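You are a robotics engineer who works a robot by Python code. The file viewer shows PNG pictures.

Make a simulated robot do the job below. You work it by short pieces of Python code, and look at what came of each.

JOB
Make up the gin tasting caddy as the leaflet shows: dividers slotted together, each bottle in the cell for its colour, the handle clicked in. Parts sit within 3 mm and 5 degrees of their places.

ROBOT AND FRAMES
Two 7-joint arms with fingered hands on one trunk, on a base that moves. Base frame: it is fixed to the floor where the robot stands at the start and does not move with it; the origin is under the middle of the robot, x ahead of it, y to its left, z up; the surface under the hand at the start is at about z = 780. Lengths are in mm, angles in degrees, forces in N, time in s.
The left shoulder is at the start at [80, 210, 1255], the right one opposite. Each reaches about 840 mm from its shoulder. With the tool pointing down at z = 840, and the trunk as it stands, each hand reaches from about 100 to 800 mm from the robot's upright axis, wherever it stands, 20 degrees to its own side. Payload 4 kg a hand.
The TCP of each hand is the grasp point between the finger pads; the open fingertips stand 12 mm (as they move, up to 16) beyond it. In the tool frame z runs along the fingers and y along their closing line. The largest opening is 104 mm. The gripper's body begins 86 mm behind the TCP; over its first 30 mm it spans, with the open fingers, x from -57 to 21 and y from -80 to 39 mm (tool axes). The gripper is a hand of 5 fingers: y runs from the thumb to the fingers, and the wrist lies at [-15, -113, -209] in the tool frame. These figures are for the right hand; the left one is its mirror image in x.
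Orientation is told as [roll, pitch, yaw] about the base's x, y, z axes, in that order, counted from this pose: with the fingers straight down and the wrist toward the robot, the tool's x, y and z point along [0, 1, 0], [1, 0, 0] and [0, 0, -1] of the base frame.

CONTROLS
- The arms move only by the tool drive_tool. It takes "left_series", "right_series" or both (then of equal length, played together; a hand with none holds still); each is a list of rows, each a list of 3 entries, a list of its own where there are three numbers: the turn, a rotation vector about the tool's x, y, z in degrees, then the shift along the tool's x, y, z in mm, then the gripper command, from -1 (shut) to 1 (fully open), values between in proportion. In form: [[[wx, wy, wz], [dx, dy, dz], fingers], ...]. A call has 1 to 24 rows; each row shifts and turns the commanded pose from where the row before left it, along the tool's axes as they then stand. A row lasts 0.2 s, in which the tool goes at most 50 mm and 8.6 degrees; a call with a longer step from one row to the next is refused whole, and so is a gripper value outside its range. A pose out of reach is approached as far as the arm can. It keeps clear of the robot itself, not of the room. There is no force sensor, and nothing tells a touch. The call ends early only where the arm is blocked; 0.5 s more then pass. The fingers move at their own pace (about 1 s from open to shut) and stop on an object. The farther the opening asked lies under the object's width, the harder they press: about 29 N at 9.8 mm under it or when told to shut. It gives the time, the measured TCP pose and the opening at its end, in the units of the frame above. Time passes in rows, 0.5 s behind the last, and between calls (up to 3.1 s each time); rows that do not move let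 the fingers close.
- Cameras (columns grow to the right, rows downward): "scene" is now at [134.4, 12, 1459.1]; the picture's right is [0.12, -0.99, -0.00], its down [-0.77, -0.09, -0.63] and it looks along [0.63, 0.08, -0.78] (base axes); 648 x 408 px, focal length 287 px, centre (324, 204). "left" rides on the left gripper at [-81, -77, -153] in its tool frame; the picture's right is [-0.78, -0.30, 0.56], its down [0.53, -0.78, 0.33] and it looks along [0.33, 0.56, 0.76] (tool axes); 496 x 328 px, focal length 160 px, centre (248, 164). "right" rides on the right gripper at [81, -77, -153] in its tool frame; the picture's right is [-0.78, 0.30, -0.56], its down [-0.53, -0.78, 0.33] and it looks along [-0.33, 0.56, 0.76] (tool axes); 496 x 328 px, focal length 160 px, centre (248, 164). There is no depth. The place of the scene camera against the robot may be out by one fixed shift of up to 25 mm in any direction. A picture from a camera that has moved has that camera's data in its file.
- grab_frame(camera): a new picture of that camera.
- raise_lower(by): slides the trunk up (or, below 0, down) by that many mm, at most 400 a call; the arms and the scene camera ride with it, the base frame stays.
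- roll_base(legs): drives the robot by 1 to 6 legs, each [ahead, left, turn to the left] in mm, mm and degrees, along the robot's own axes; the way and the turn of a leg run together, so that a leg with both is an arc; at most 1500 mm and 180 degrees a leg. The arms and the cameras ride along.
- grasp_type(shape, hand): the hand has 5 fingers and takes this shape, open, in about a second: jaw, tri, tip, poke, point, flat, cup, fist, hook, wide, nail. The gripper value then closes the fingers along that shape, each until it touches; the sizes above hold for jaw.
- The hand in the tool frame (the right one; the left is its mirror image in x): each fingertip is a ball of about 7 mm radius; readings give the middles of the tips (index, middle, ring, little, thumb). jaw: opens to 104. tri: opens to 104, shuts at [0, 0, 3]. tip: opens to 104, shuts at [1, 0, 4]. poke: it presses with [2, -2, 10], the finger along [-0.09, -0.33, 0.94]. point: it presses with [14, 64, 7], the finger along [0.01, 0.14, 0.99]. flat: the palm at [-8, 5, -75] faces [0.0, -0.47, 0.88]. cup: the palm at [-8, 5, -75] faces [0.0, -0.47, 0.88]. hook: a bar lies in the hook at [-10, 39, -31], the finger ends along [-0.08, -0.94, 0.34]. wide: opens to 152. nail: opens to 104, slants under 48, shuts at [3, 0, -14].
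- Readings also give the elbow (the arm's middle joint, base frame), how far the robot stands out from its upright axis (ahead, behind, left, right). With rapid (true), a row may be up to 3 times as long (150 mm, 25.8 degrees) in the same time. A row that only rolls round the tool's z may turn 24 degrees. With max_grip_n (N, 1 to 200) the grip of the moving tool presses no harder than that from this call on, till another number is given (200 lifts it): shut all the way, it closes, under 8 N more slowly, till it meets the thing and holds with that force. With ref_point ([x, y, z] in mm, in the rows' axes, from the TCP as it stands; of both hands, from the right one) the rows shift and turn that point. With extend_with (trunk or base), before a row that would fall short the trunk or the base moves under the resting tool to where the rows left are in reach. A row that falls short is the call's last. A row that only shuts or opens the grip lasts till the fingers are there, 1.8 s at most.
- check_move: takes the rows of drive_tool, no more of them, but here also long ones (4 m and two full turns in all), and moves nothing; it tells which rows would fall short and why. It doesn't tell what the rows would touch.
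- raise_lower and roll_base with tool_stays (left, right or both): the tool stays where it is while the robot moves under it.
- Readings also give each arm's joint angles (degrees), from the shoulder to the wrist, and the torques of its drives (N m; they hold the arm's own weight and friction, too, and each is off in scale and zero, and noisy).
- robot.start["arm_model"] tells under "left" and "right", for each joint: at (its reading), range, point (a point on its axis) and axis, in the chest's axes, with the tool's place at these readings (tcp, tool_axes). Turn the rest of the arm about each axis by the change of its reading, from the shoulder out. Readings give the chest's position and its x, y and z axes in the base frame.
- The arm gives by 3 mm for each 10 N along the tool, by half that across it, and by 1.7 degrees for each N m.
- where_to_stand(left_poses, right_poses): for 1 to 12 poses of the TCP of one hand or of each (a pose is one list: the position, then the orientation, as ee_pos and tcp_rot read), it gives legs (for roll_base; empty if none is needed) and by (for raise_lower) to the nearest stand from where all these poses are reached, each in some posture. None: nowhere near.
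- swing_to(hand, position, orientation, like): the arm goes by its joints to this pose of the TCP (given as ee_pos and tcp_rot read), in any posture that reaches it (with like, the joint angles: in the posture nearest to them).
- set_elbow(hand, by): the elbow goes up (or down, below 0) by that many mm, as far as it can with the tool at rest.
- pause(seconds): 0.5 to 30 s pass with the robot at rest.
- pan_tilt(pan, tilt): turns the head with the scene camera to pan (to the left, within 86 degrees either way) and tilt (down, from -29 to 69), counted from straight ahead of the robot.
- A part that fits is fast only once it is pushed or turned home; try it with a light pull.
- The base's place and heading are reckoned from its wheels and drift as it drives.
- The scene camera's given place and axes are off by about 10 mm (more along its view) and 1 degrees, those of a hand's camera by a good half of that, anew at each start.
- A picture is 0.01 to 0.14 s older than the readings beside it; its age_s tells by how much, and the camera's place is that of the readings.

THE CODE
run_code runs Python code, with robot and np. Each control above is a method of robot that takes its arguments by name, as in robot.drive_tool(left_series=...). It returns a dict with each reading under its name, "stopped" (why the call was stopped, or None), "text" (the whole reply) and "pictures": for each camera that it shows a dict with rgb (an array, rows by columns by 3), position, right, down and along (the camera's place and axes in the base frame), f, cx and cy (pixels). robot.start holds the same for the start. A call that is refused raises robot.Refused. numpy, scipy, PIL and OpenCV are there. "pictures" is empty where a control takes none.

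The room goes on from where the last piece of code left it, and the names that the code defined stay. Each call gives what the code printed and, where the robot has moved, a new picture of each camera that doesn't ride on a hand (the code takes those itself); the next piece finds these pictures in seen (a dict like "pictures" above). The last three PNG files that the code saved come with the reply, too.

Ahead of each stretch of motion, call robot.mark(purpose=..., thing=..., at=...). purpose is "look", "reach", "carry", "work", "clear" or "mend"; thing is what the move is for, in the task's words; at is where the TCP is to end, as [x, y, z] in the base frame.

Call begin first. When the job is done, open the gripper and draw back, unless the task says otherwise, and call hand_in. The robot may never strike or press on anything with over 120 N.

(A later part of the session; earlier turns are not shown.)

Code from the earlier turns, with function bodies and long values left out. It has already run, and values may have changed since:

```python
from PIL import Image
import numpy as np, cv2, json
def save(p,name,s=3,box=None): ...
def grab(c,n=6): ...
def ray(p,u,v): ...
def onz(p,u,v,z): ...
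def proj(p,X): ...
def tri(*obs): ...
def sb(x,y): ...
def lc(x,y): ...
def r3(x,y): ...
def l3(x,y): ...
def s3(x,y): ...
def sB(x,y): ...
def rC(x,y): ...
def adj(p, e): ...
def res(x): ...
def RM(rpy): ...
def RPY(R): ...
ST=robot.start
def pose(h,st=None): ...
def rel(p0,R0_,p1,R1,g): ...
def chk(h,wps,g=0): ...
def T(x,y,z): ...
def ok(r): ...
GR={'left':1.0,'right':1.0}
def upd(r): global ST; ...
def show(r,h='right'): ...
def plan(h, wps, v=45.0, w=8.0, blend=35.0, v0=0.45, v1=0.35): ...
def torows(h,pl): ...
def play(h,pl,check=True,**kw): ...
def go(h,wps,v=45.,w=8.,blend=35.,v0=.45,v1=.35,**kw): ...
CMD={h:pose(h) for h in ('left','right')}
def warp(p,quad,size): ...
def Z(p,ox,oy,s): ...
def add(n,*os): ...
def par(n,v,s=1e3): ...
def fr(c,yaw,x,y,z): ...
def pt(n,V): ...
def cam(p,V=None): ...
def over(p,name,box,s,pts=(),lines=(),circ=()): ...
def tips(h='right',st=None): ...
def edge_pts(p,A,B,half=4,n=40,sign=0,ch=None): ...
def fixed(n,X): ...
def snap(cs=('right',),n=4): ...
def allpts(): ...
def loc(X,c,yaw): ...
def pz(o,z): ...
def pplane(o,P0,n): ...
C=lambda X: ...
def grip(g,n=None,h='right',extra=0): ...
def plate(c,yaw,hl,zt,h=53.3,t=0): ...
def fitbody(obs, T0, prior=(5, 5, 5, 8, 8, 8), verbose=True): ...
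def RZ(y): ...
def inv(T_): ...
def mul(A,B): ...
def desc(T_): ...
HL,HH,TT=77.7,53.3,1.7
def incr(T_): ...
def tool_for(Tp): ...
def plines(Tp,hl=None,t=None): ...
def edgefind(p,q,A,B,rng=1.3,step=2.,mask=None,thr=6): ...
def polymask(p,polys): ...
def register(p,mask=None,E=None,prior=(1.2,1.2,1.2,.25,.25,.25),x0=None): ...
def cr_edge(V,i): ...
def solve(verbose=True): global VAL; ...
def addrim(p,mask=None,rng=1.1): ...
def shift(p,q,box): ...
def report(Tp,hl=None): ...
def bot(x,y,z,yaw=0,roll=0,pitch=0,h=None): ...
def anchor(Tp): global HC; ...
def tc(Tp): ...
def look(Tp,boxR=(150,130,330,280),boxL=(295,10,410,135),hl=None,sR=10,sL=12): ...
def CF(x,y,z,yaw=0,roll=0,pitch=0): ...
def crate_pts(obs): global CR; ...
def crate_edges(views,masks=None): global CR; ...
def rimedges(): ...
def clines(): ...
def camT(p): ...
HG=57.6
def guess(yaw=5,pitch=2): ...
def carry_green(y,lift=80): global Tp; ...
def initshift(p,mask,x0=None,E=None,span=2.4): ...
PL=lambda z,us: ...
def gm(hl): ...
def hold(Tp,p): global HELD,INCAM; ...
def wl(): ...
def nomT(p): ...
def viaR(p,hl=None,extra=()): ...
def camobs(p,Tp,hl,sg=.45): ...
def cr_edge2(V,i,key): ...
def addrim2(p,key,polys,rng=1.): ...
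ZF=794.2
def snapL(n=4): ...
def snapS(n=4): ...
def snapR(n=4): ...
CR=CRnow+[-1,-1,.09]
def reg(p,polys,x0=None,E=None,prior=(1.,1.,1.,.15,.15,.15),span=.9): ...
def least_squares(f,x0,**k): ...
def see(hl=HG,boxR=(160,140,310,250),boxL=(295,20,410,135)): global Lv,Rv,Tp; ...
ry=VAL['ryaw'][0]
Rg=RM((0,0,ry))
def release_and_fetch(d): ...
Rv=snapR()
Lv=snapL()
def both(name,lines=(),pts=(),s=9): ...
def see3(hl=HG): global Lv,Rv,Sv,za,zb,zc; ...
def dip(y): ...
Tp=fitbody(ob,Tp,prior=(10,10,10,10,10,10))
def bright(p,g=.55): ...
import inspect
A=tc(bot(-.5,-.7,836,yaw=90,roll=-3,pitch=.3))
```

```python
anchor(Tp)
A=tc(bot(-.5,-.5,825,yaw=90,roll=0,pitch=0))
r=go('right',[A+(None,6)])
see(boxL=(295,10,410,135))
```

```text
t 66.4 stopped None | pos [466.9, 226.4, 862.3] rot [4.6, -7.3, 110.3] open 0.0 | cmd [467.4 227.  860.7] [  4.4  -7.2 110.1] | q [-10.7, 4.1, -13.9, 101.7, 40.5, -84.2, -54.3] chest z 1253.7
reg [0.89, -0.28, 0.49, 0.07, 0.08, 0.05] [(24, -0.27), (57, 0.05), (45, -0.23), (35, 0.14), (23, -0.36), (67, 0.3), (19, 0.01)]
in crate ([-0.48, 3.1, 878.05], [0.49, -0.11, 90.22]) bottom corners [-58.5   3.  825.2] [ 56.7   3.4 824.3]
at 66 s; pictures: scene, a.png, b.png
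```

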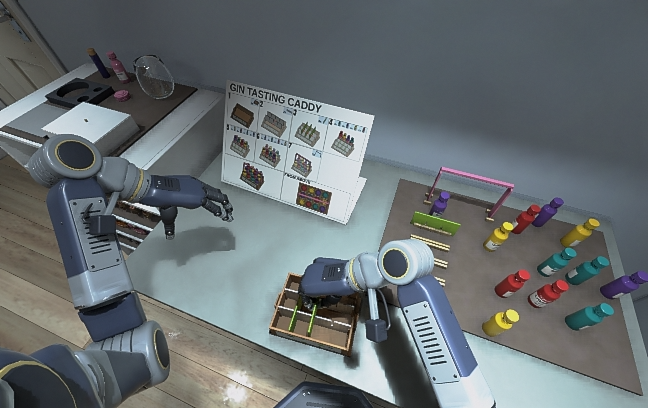

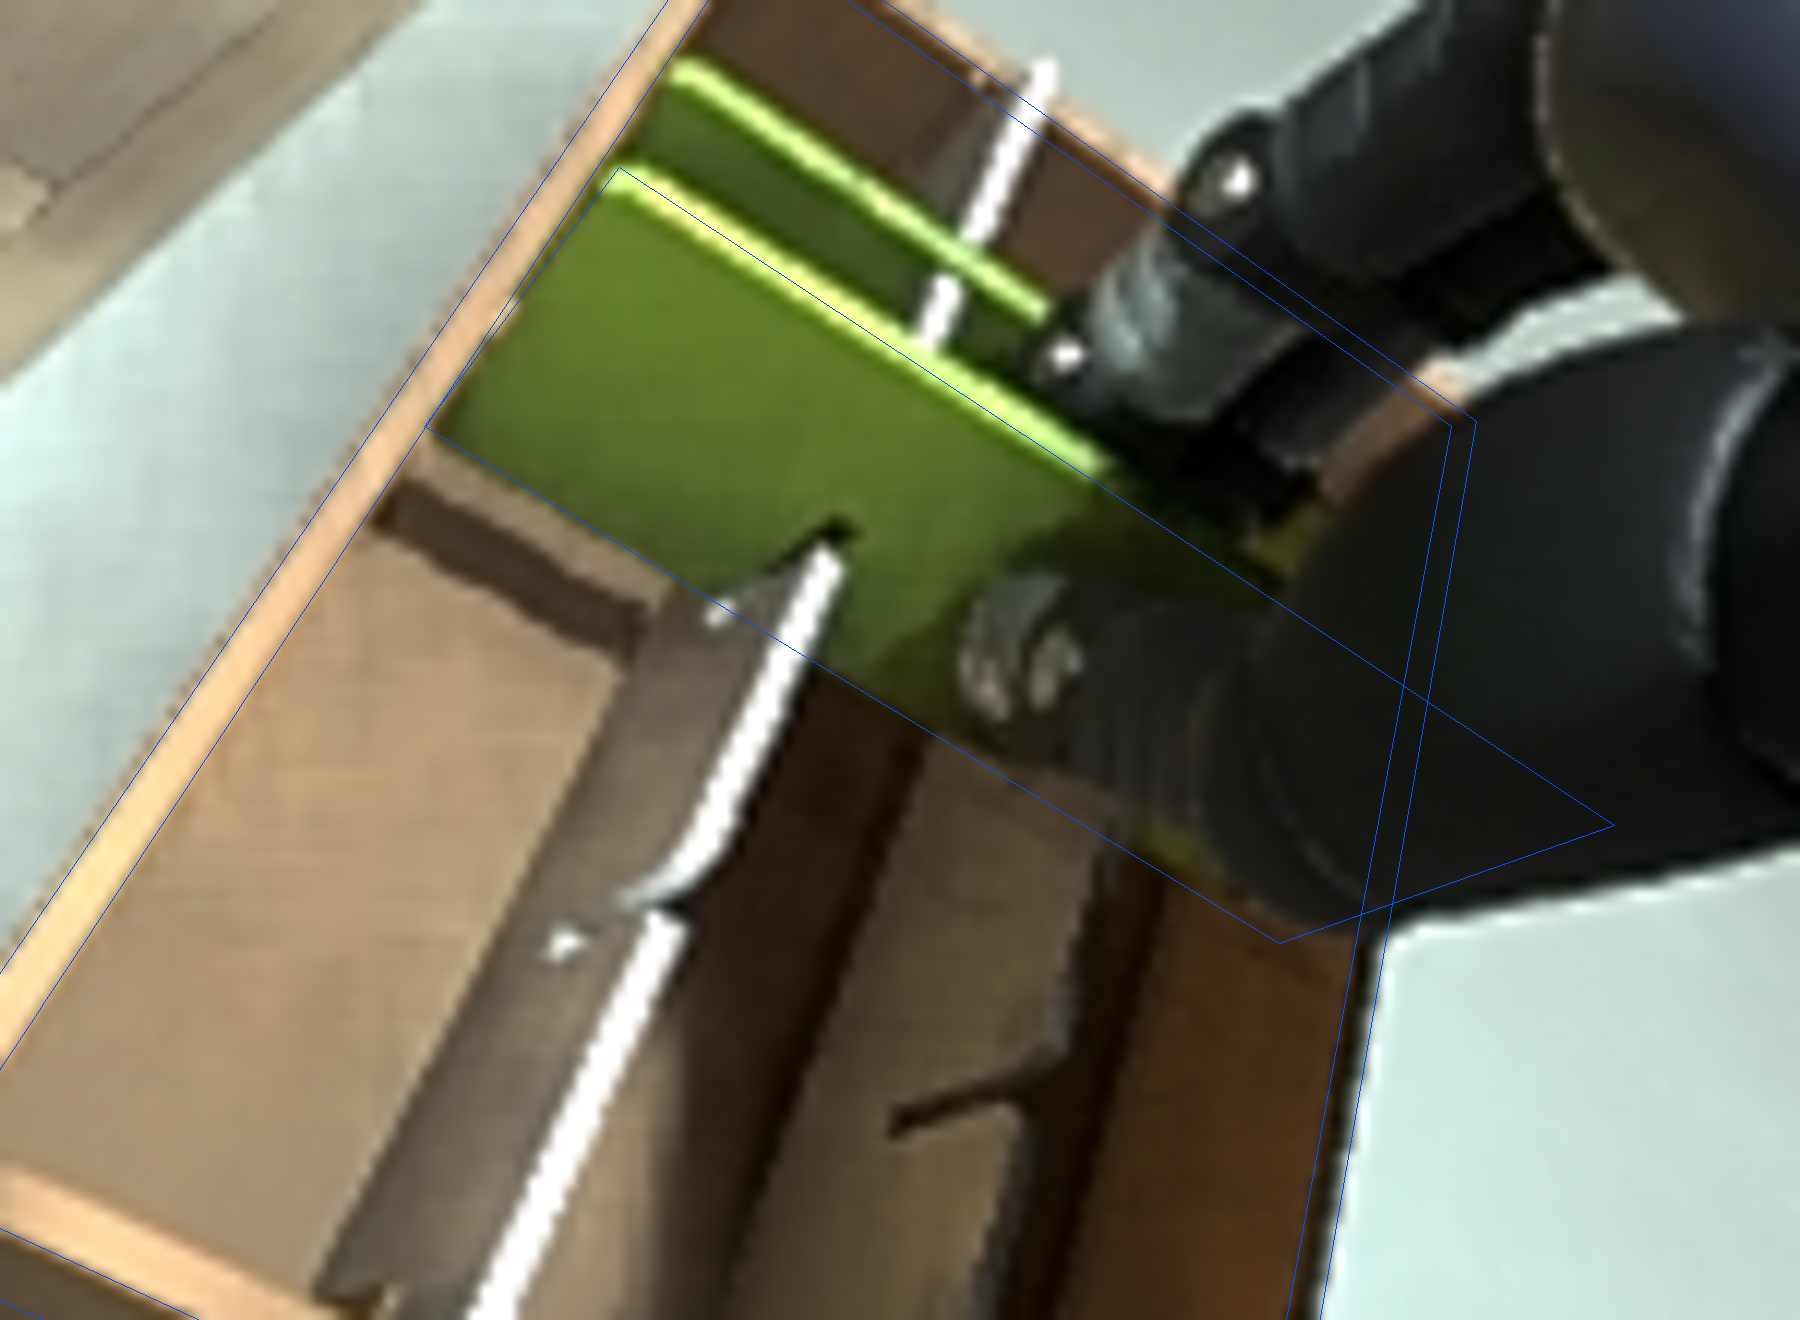

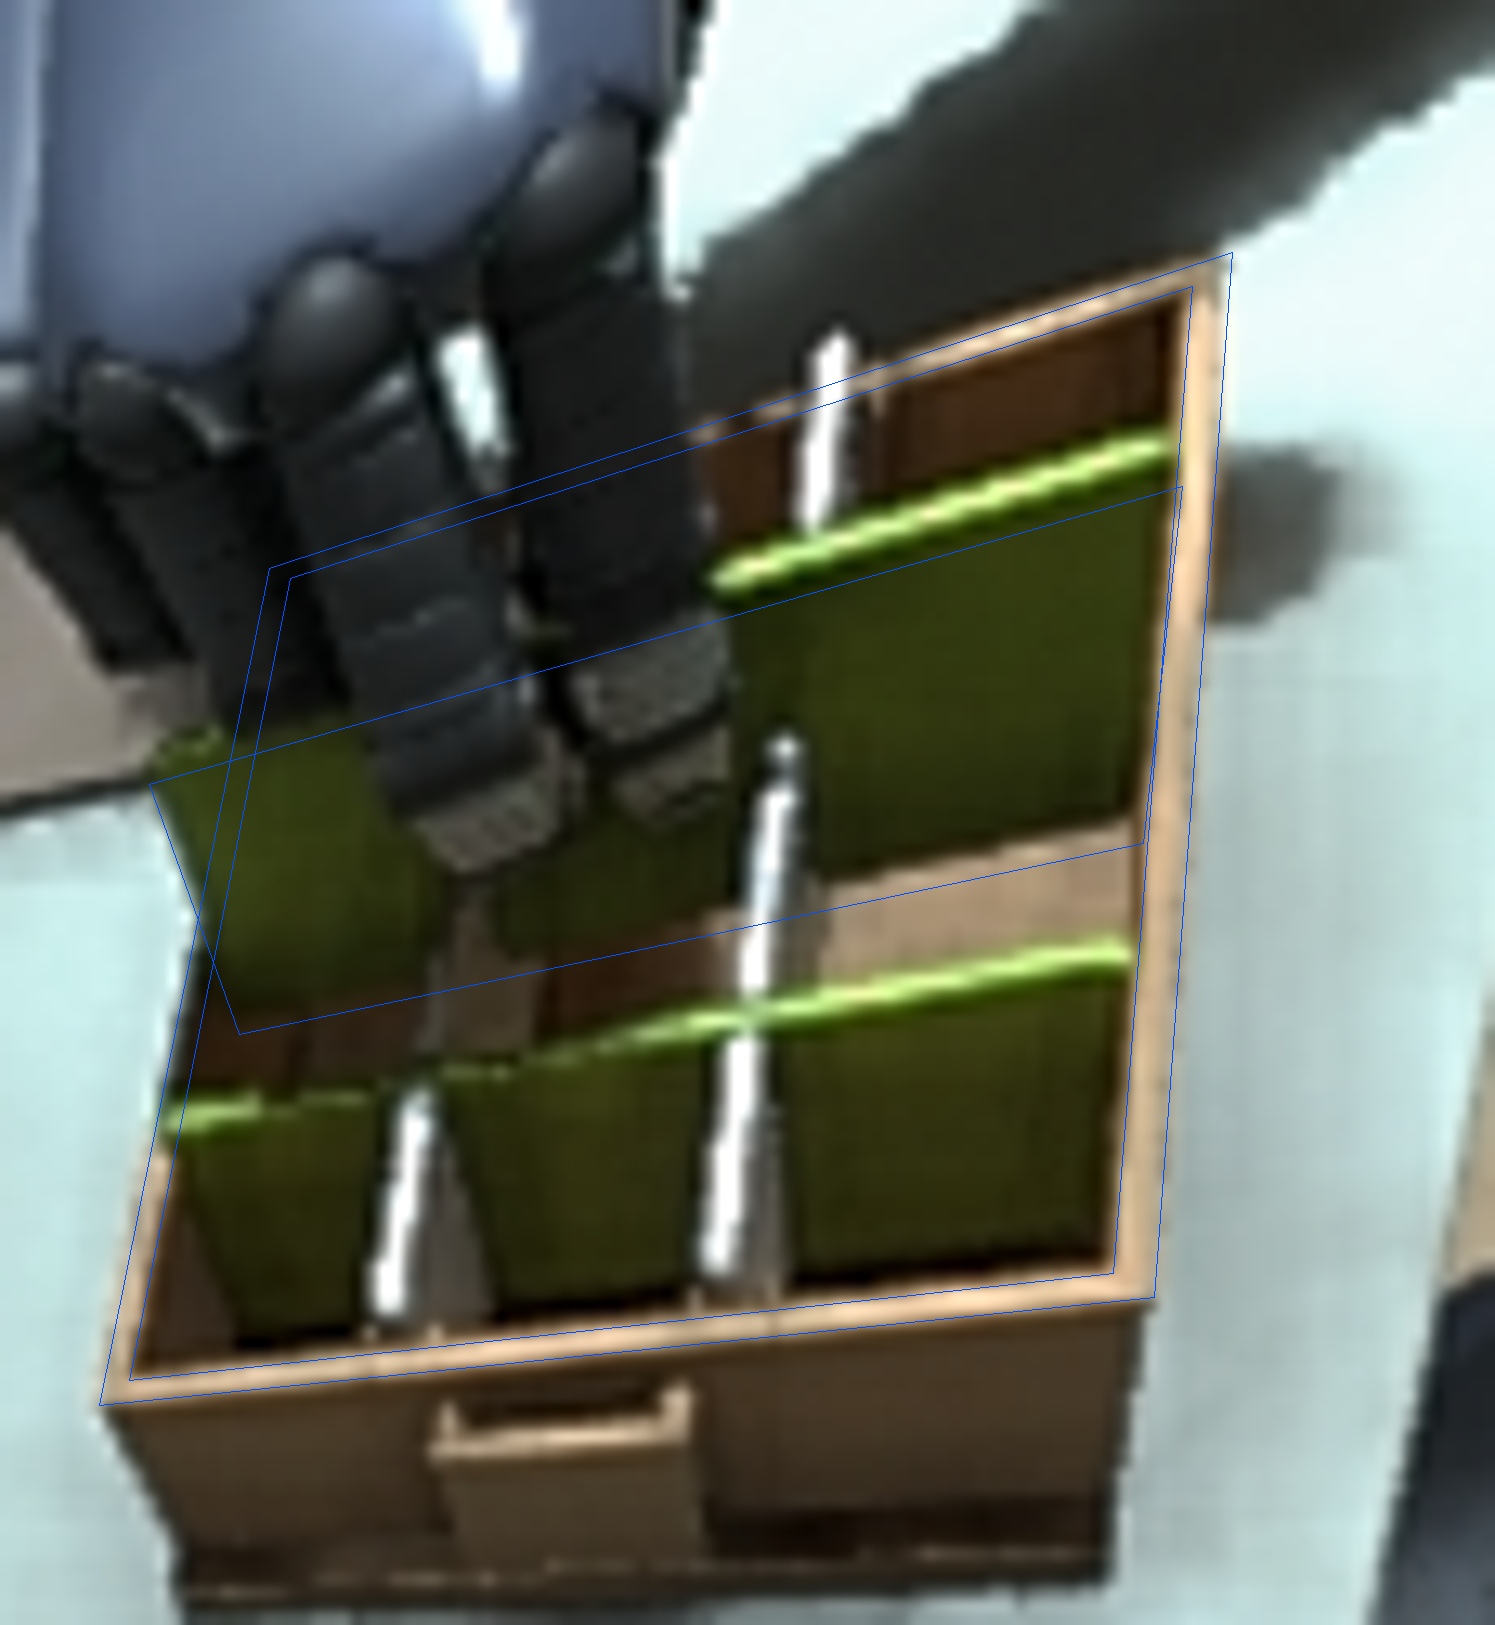

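```python
print(loc(pose('right')[0],CR,CR[2]))
for t in tips(): print(loc(t,CR,CR[2]))
print(ST['right_fingertips'])
Tp=mul(CMD['right'],HC);report(Tp,HG)
Sv=snapS()
over(Lv,'b.png',(295,10,410,135),13,lines=plines(Tp,HG,-TT)+clines(),circ=[(t,7) for t in tips()])
over(Sv,'c.png',(258,265,370,370),12,lines=plines(Tp,HG)+clines(),circ=[(t,7) for t in tips()])
```

```text
[  0.6  -0.5 862.3]
[ -6.9   4.8 859.6]
[  8.9   5.4 858.6]
[ 31.1 -11.  924.9]
[ 43.5 -11.4 928.8]
[ -0.5  -7.9 857.4]
[[6.9, 5.3, 4.0], [-8.9, 5.0, 3.7], [-24.7, -4.0, -65.8], [-36.7, -4.5, -70.8], [1.2, -7.9, 4.0]]
in crate ([-0.5, -0.5, 878.3], [-0.0, 0.0, 90.0]) bottom corners [-58.1  -0.5 825. ] [ 57.1  -0.5 825. ]
at 66 s; pictures: b.png, c.png
```

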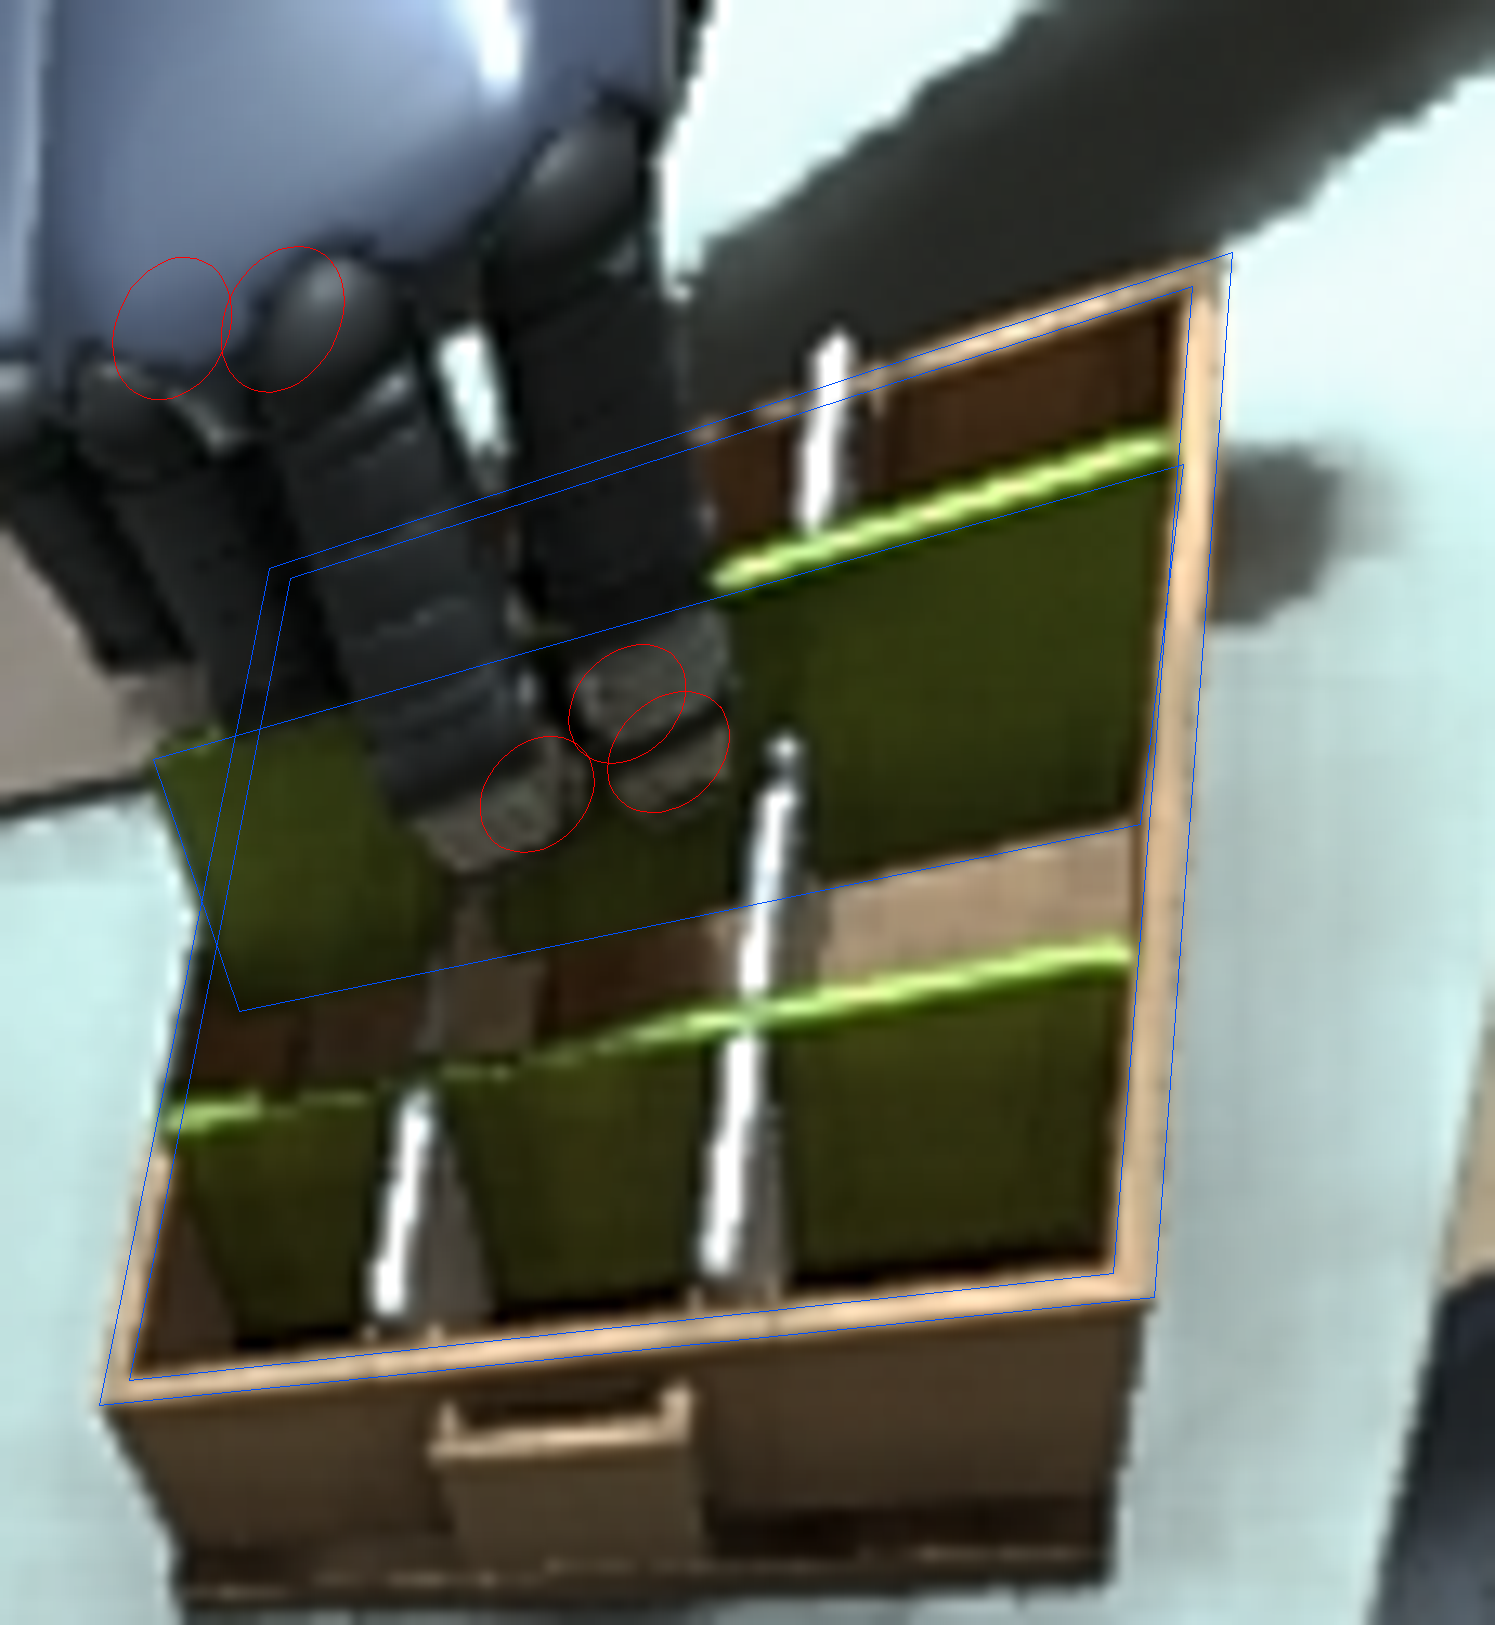

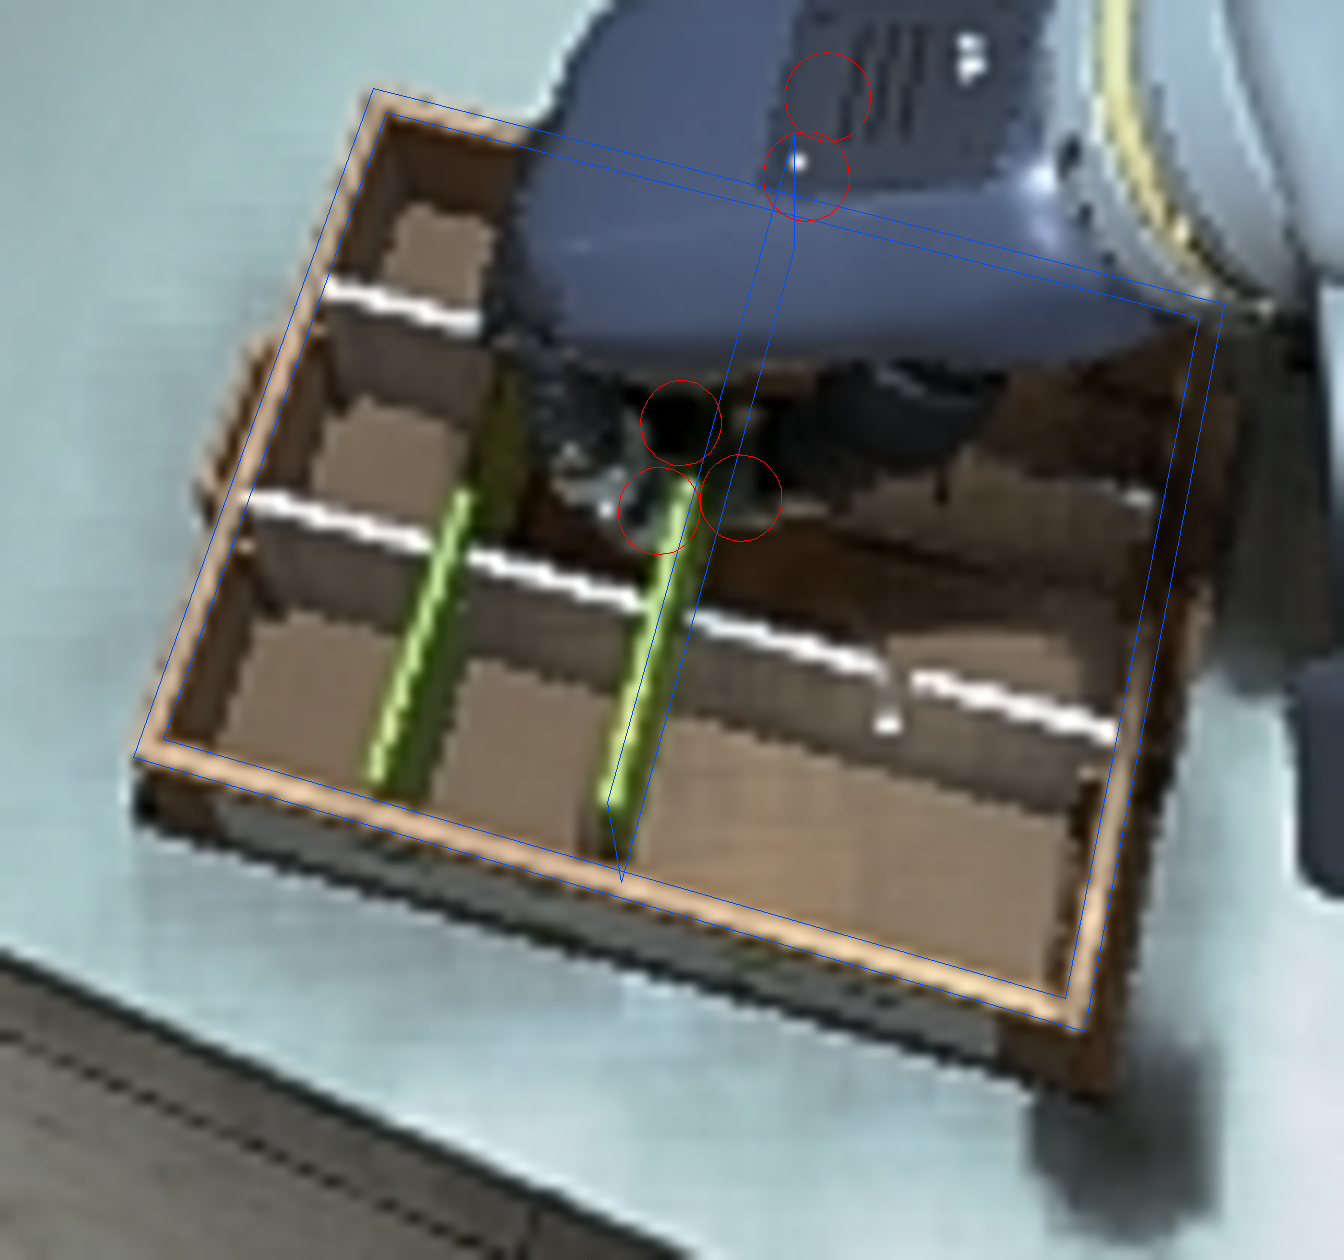

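```python
VAL['n%d'%id(Rv)]=np.zeros(6)
q=cam(Rv);p0,R0=pose('right')
def intool(u,v,x):
    o,d=ray(q,u,v);o=R0.T@(o-p0);d=R0.T@d;return o+d*(x-o[0])/d[0]
for nm,(u,v) in dict(DIP=(1060,352),PIP=(1235,180),thumbJ=(1045,675)).items():
    for x in (15,17,9):
        X=intool(160+u/12,140+v/12,x);print(nm,X,loc(p0+R0@X,CR,CR[2]))
zb=Z(Lv,295,10,13)
def tr(*o): return tri(*[(cam(p),u,v) for p,u,v in o])
over(Rv,'a.png',(200,110,340,250),12,circ=[(t,7) for t in tips()])
im=Image.open('a.png');a=np.array(im).astype(float)/255;Image.fromarray(np.uint8(255*a**.5)).save('a.png')
```

```text
DIP [15.  17.5 -7.6] [-14.5  14.9 873.2]
DIP [ 17.   14.5 -11.9] [-16.   11.4 877.3]
DIP [ 9.  26.3  5.3] [-10.1  25.7 861.1]
PIP [ 15.   28.7 -29.8] [-13.2  23.4 896.6]
PIP [ 17.   25.4 -33.4] [-14.7  19.5 899.9]
PIP [  9.   38.6 -18.9] [ -8.7  34.9 886.6]
thumbJ [ 15.  -21.2 -26.1] [-11.  -25.6 886.6]
thumbJ [ 17.  -23.  -29.8] [-12.6 -27.9 890.2]
thumbJ [  9.  -15.8 -14.8] [ -6.3 -18.5 875.7]
at 66 s; pictures: a.png
```

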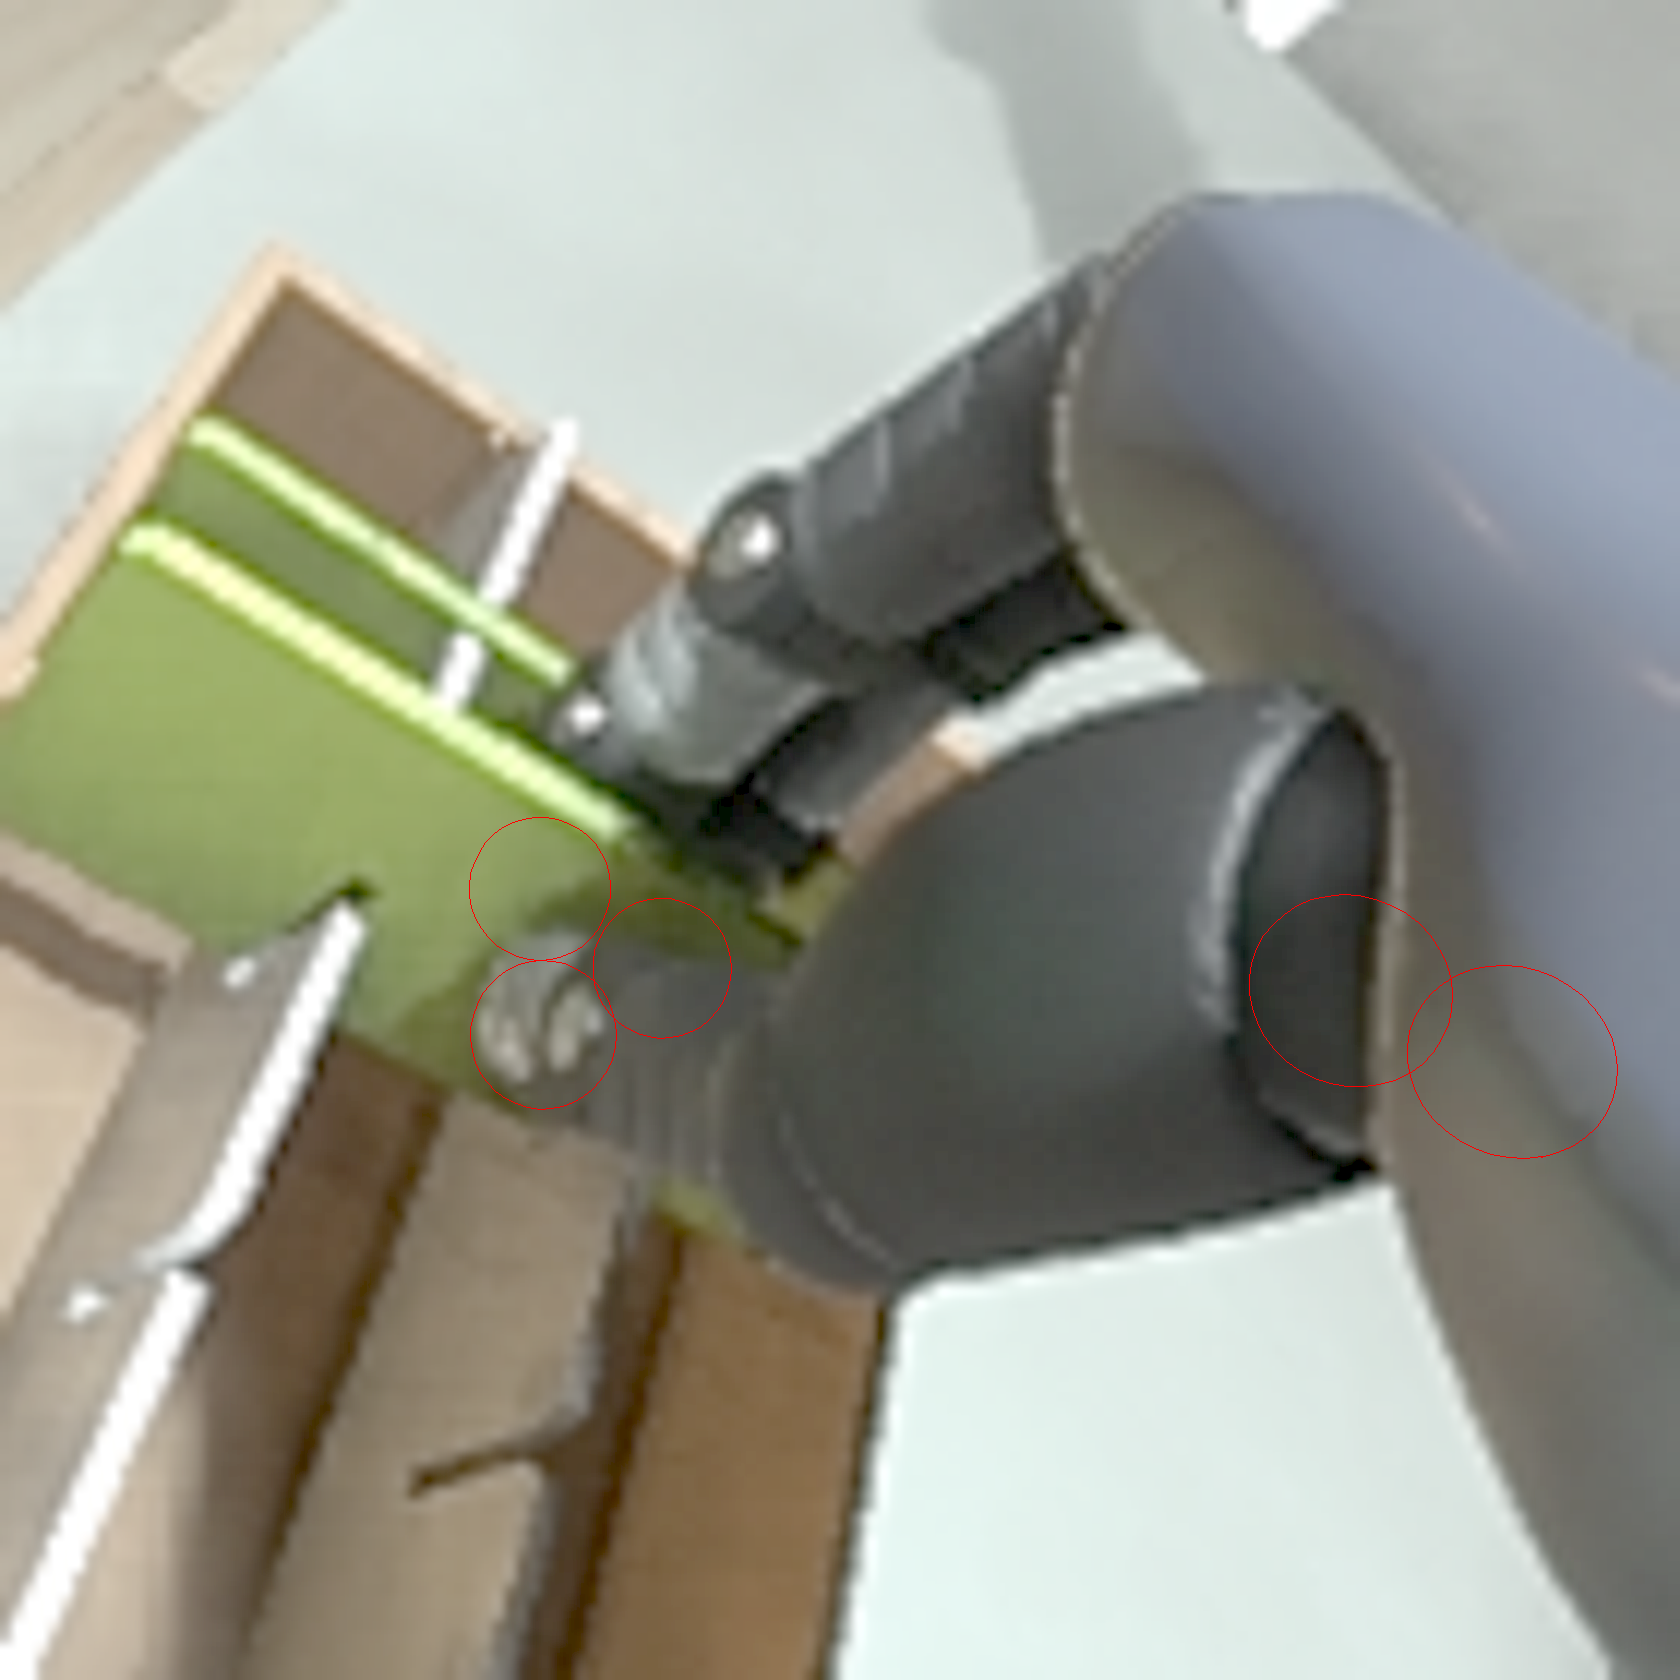

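```python
def lookL(hl=HG):
    global Tp,Lv,Sv
    Tp=mul(CMD['right'],HC);report(Tp,hl);Lv=snapL();Sv=snapS();both('b.png',plines(Tp,hl,-TT))
A=tc(bot(-.3,-.5,813,yaw=90))
r=go('right',[A+(None,7)])
lookL()
```

```text
t 67.3 stopped None | pos [467.6, 226.5, 849.8] rot [4.6, -7.3, 110.3] open 0.0 | cmd [467.6 227.  848.7] [  4.4  -7.2 110.1] | q [-10.7, 3.3, -13.9, 99.9, 40.5, -82.3, -56.1] chest z 1253.7
in crate ([-0.3, -0.5, 866.3], [-0.0, 0.0, 90.0]) bottom corners [-57.9  -0.5 813. ] [ 57.3  -0.5 813. ]
at 67 s; pictures: scene, b.png
```

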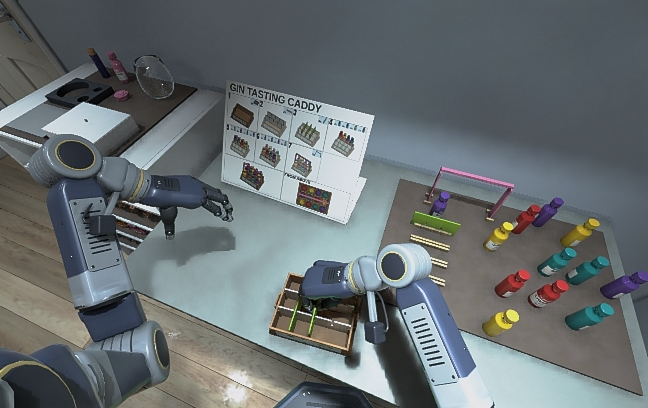

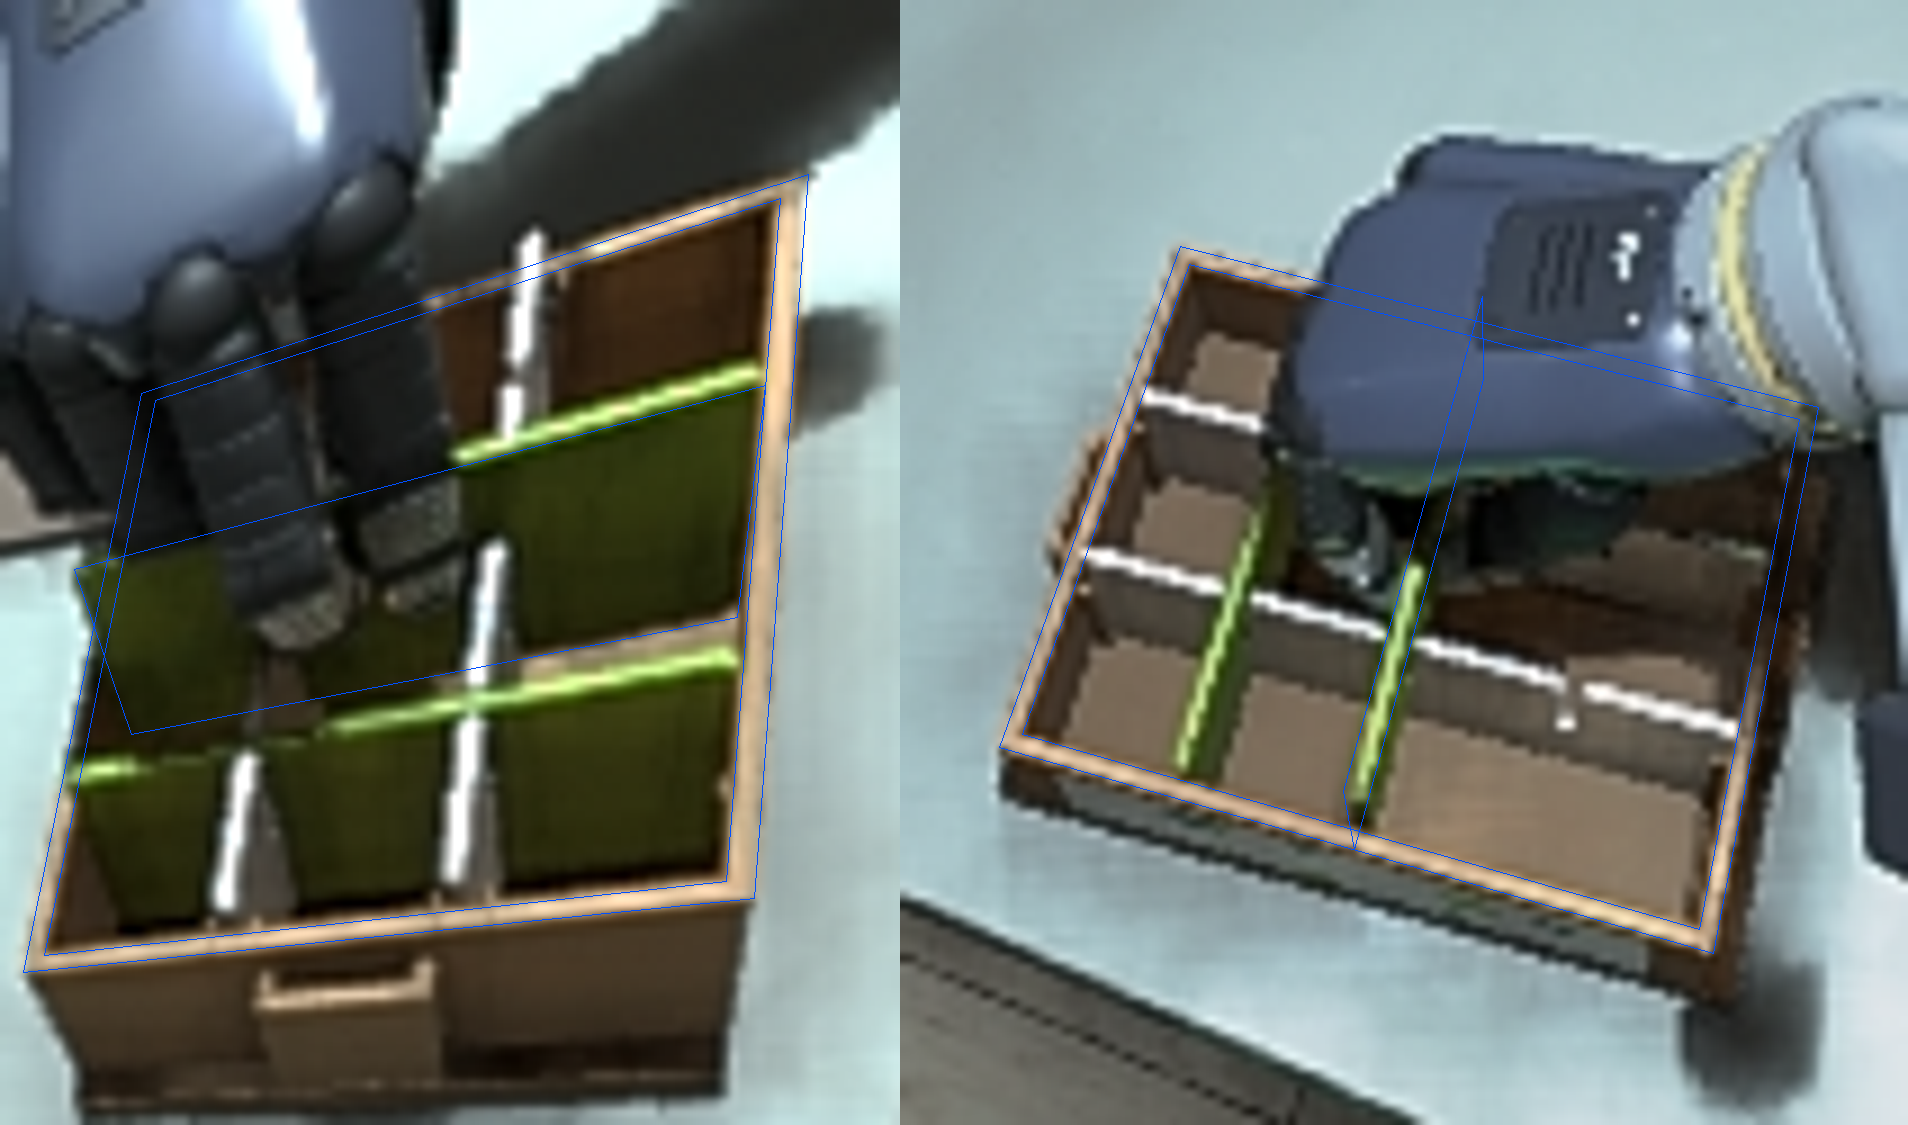

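```python
A=tc(bot(-.7,-.5,796,yaw=90))
r=go('right',[A+(None,8)])
lookL()
```

```text
t 68.4 stopped None | pos [466.4, 227.2, 833.5] rot [4.6, -7.3, 110.3] open 0.0 | cmd [467.2 226.9 831.7] [  4.4  -7.2 110.1] | q [-10.7, 2.5, -13.9, 97.5, 40.6, -80.0, -58.2] chest z 1253.7
in crate ([-0.7, -0.5, 849.3], [-0.0, 0.0, 90.0]) bottom corners [-58.3  -0.5 796. ] [ 56.9  -0.5 796. ]
at 68 s; pictures: scene, b.png
```

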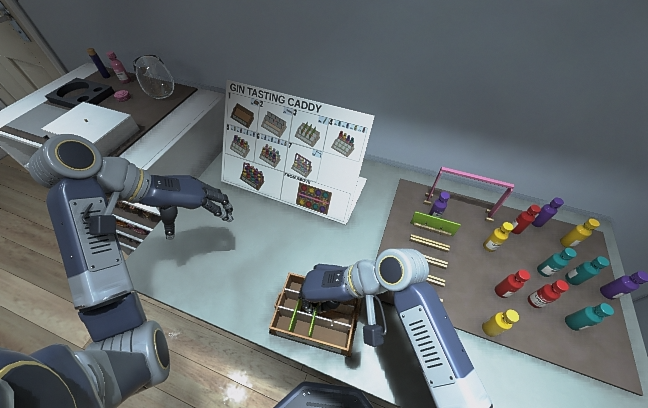

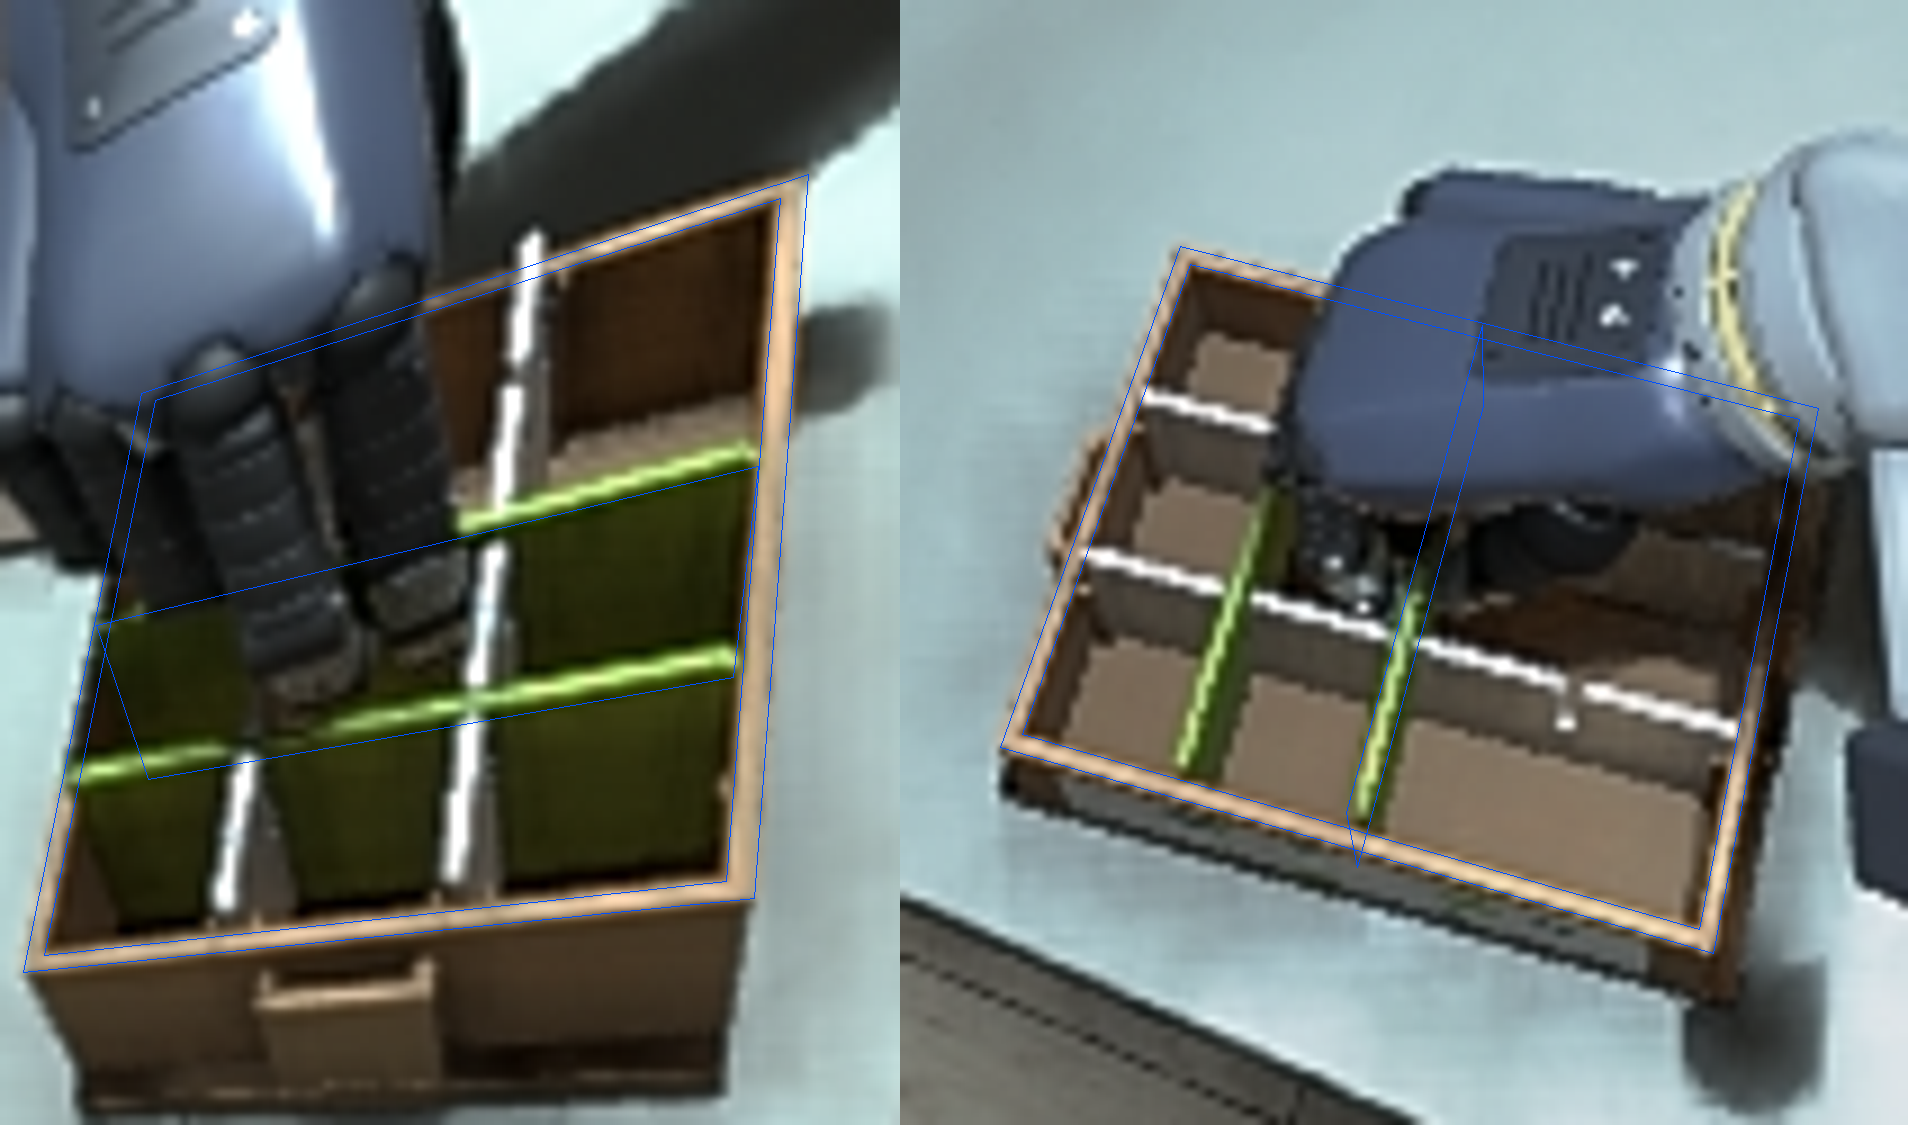

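```python
print(RPY(Rg), loc(np.r_[VAL['P3'][:2],880],VAL['g3'],ry))
g_=fr(VAL['g3'],ry,0,-39,834)
# reach test of the later poses, nothing moves
Tg=(fr(VAL['g3'],ry,0,0,842.4),RZ(ry));Hh=mul(inv((g_,Rg)),Tg)
for z in (868,794):
    Tt=mul(bot(0,-40.3,z,yaw=90),inv(Hh));print(Tt[0],RPY(Tt[1]),loc(Tt[0],CR,CR[2]),ok(robot.check_move(right_series=torows('right',[(Tt[0],Tt[1],-1)]))))
robot.mark(purpose='clear',thing='cross divider',at=list(map(float,CMD['right'][0]+[0,0,55])))
grip(-0.72)
robot.mark(purpose='reach',thing='cross divider',at=list(map(float,g_)))
r=go('right',[(CMD['right'][0]+[0,0,35],None,None,20),(CMD['right'][0]+[0,0,62],None,None,30),(g_+[0,0,56],Rg,-.6),(g_,Rg,None,20)],blend=22,w=8.3)
print(loc(pose('right')[0],VAL['g3'],ry))
Rv=snapR();Lv=snapL();Sv=snapS()
over(Rv,'a.png',(130,100,330,260),9,lines=plines(Tg,HG),circ=[(t,7) for t in tips()]+[(VAL['P3'],11)])
gl=lambda y:plines(bot(0,y,ZF,yaw=90),HG,-TT)
both('b.png',gl(-.4)+gl(39.6))
```

```text
[ 0.   0.  11.3] [ 44.6   0.3 880. ]
[515.4 199.9 912.9] [  0.    0.  107.4] [ 39.  -40.3 912.9] True
[515.4 199.9 838.9] [  0.    0.  107.4] [ 39.  -40.3 838.9] True
t 69.9 stopped None | pos [466.6, 227.0, 833.2] rot [4.6, -7.3, 110.3] open 15.9 | cmd [467.2 226.9 831.7] [  4.4  -7.2 110.1] | q [-10.6, 2.4, -13.9, 97.5, 40.7, -79.9, -58.3] chest z 1253.7
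[[8.4, 14.0, 4.0], [-9.0, 13.5, 4.3], [-25.0, -6.4, -57.1], [-36.3, -8.1, -62.9], [-0.2, -15.6, 2.7]]
t 74.2 stopped None | pos [834.1, 45.5, 834.6] rot [0.2, 0.1, 11.4] open 21.3 | cmd [834.   47.1 834. ] [ 0.   0.  11.3] | q [4.5, 21.6, 4.5, 79.3, -5.3, -64.0, 6.4] chest z 1255.2
[ -0.2 -40.6 834.6]
Traceback (most recent call last):
  File "code63", line 13, in <module>
    over(Rv,'a.png',(130,100,330,260),9,lines=plines(Tg,HG),circ=[(t,7) for t in tips()]+[(VAL['P3'],11)])
    ~~~~^^^^^^^^^^^^^^^^^^^^^^^^^^^^^^^^^^^^^^^^^^^^^^^^^^^^^^^^^^^^^^^^^^^^^^^^^^^^^^^^^^^^^^^^^^^^^^^^^^
  File "code12", line 68, in over
    t=np.linspace(0,6.29,40)[:,None];w=X-q['position'];w=w/np.linalg.norm(w);e1=np.cross(w,[.3,.2,1]);e1/=np.linalg.norm(e1);e2=np.cross(w,e1)
                                       ~^~~~~~~~~~~~~~
ValueError: operands could not be broadcast together with shapes (2,) (3,)
at 74 s; pictures: scene
```

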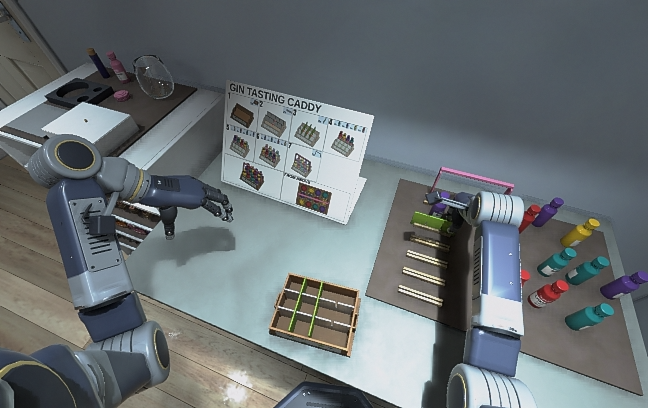

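```python
ZB=886.8
def capt(n): return np.r_[VAL[n][:2],ZB]
over(Rv,'a.png',(130,100,330,260),9,lines=plines(Tg,HG),circ=[(t,7) for t in tips()]+[(capt('P3'),11)])
gl=lambda y:plines(bot(0,y,ZF,yaw=90),HG,-TT)
both('b.png',gl(-.4)+gl(39.6))
```

```text
at 74 s; pictures: a.png, b.png
```

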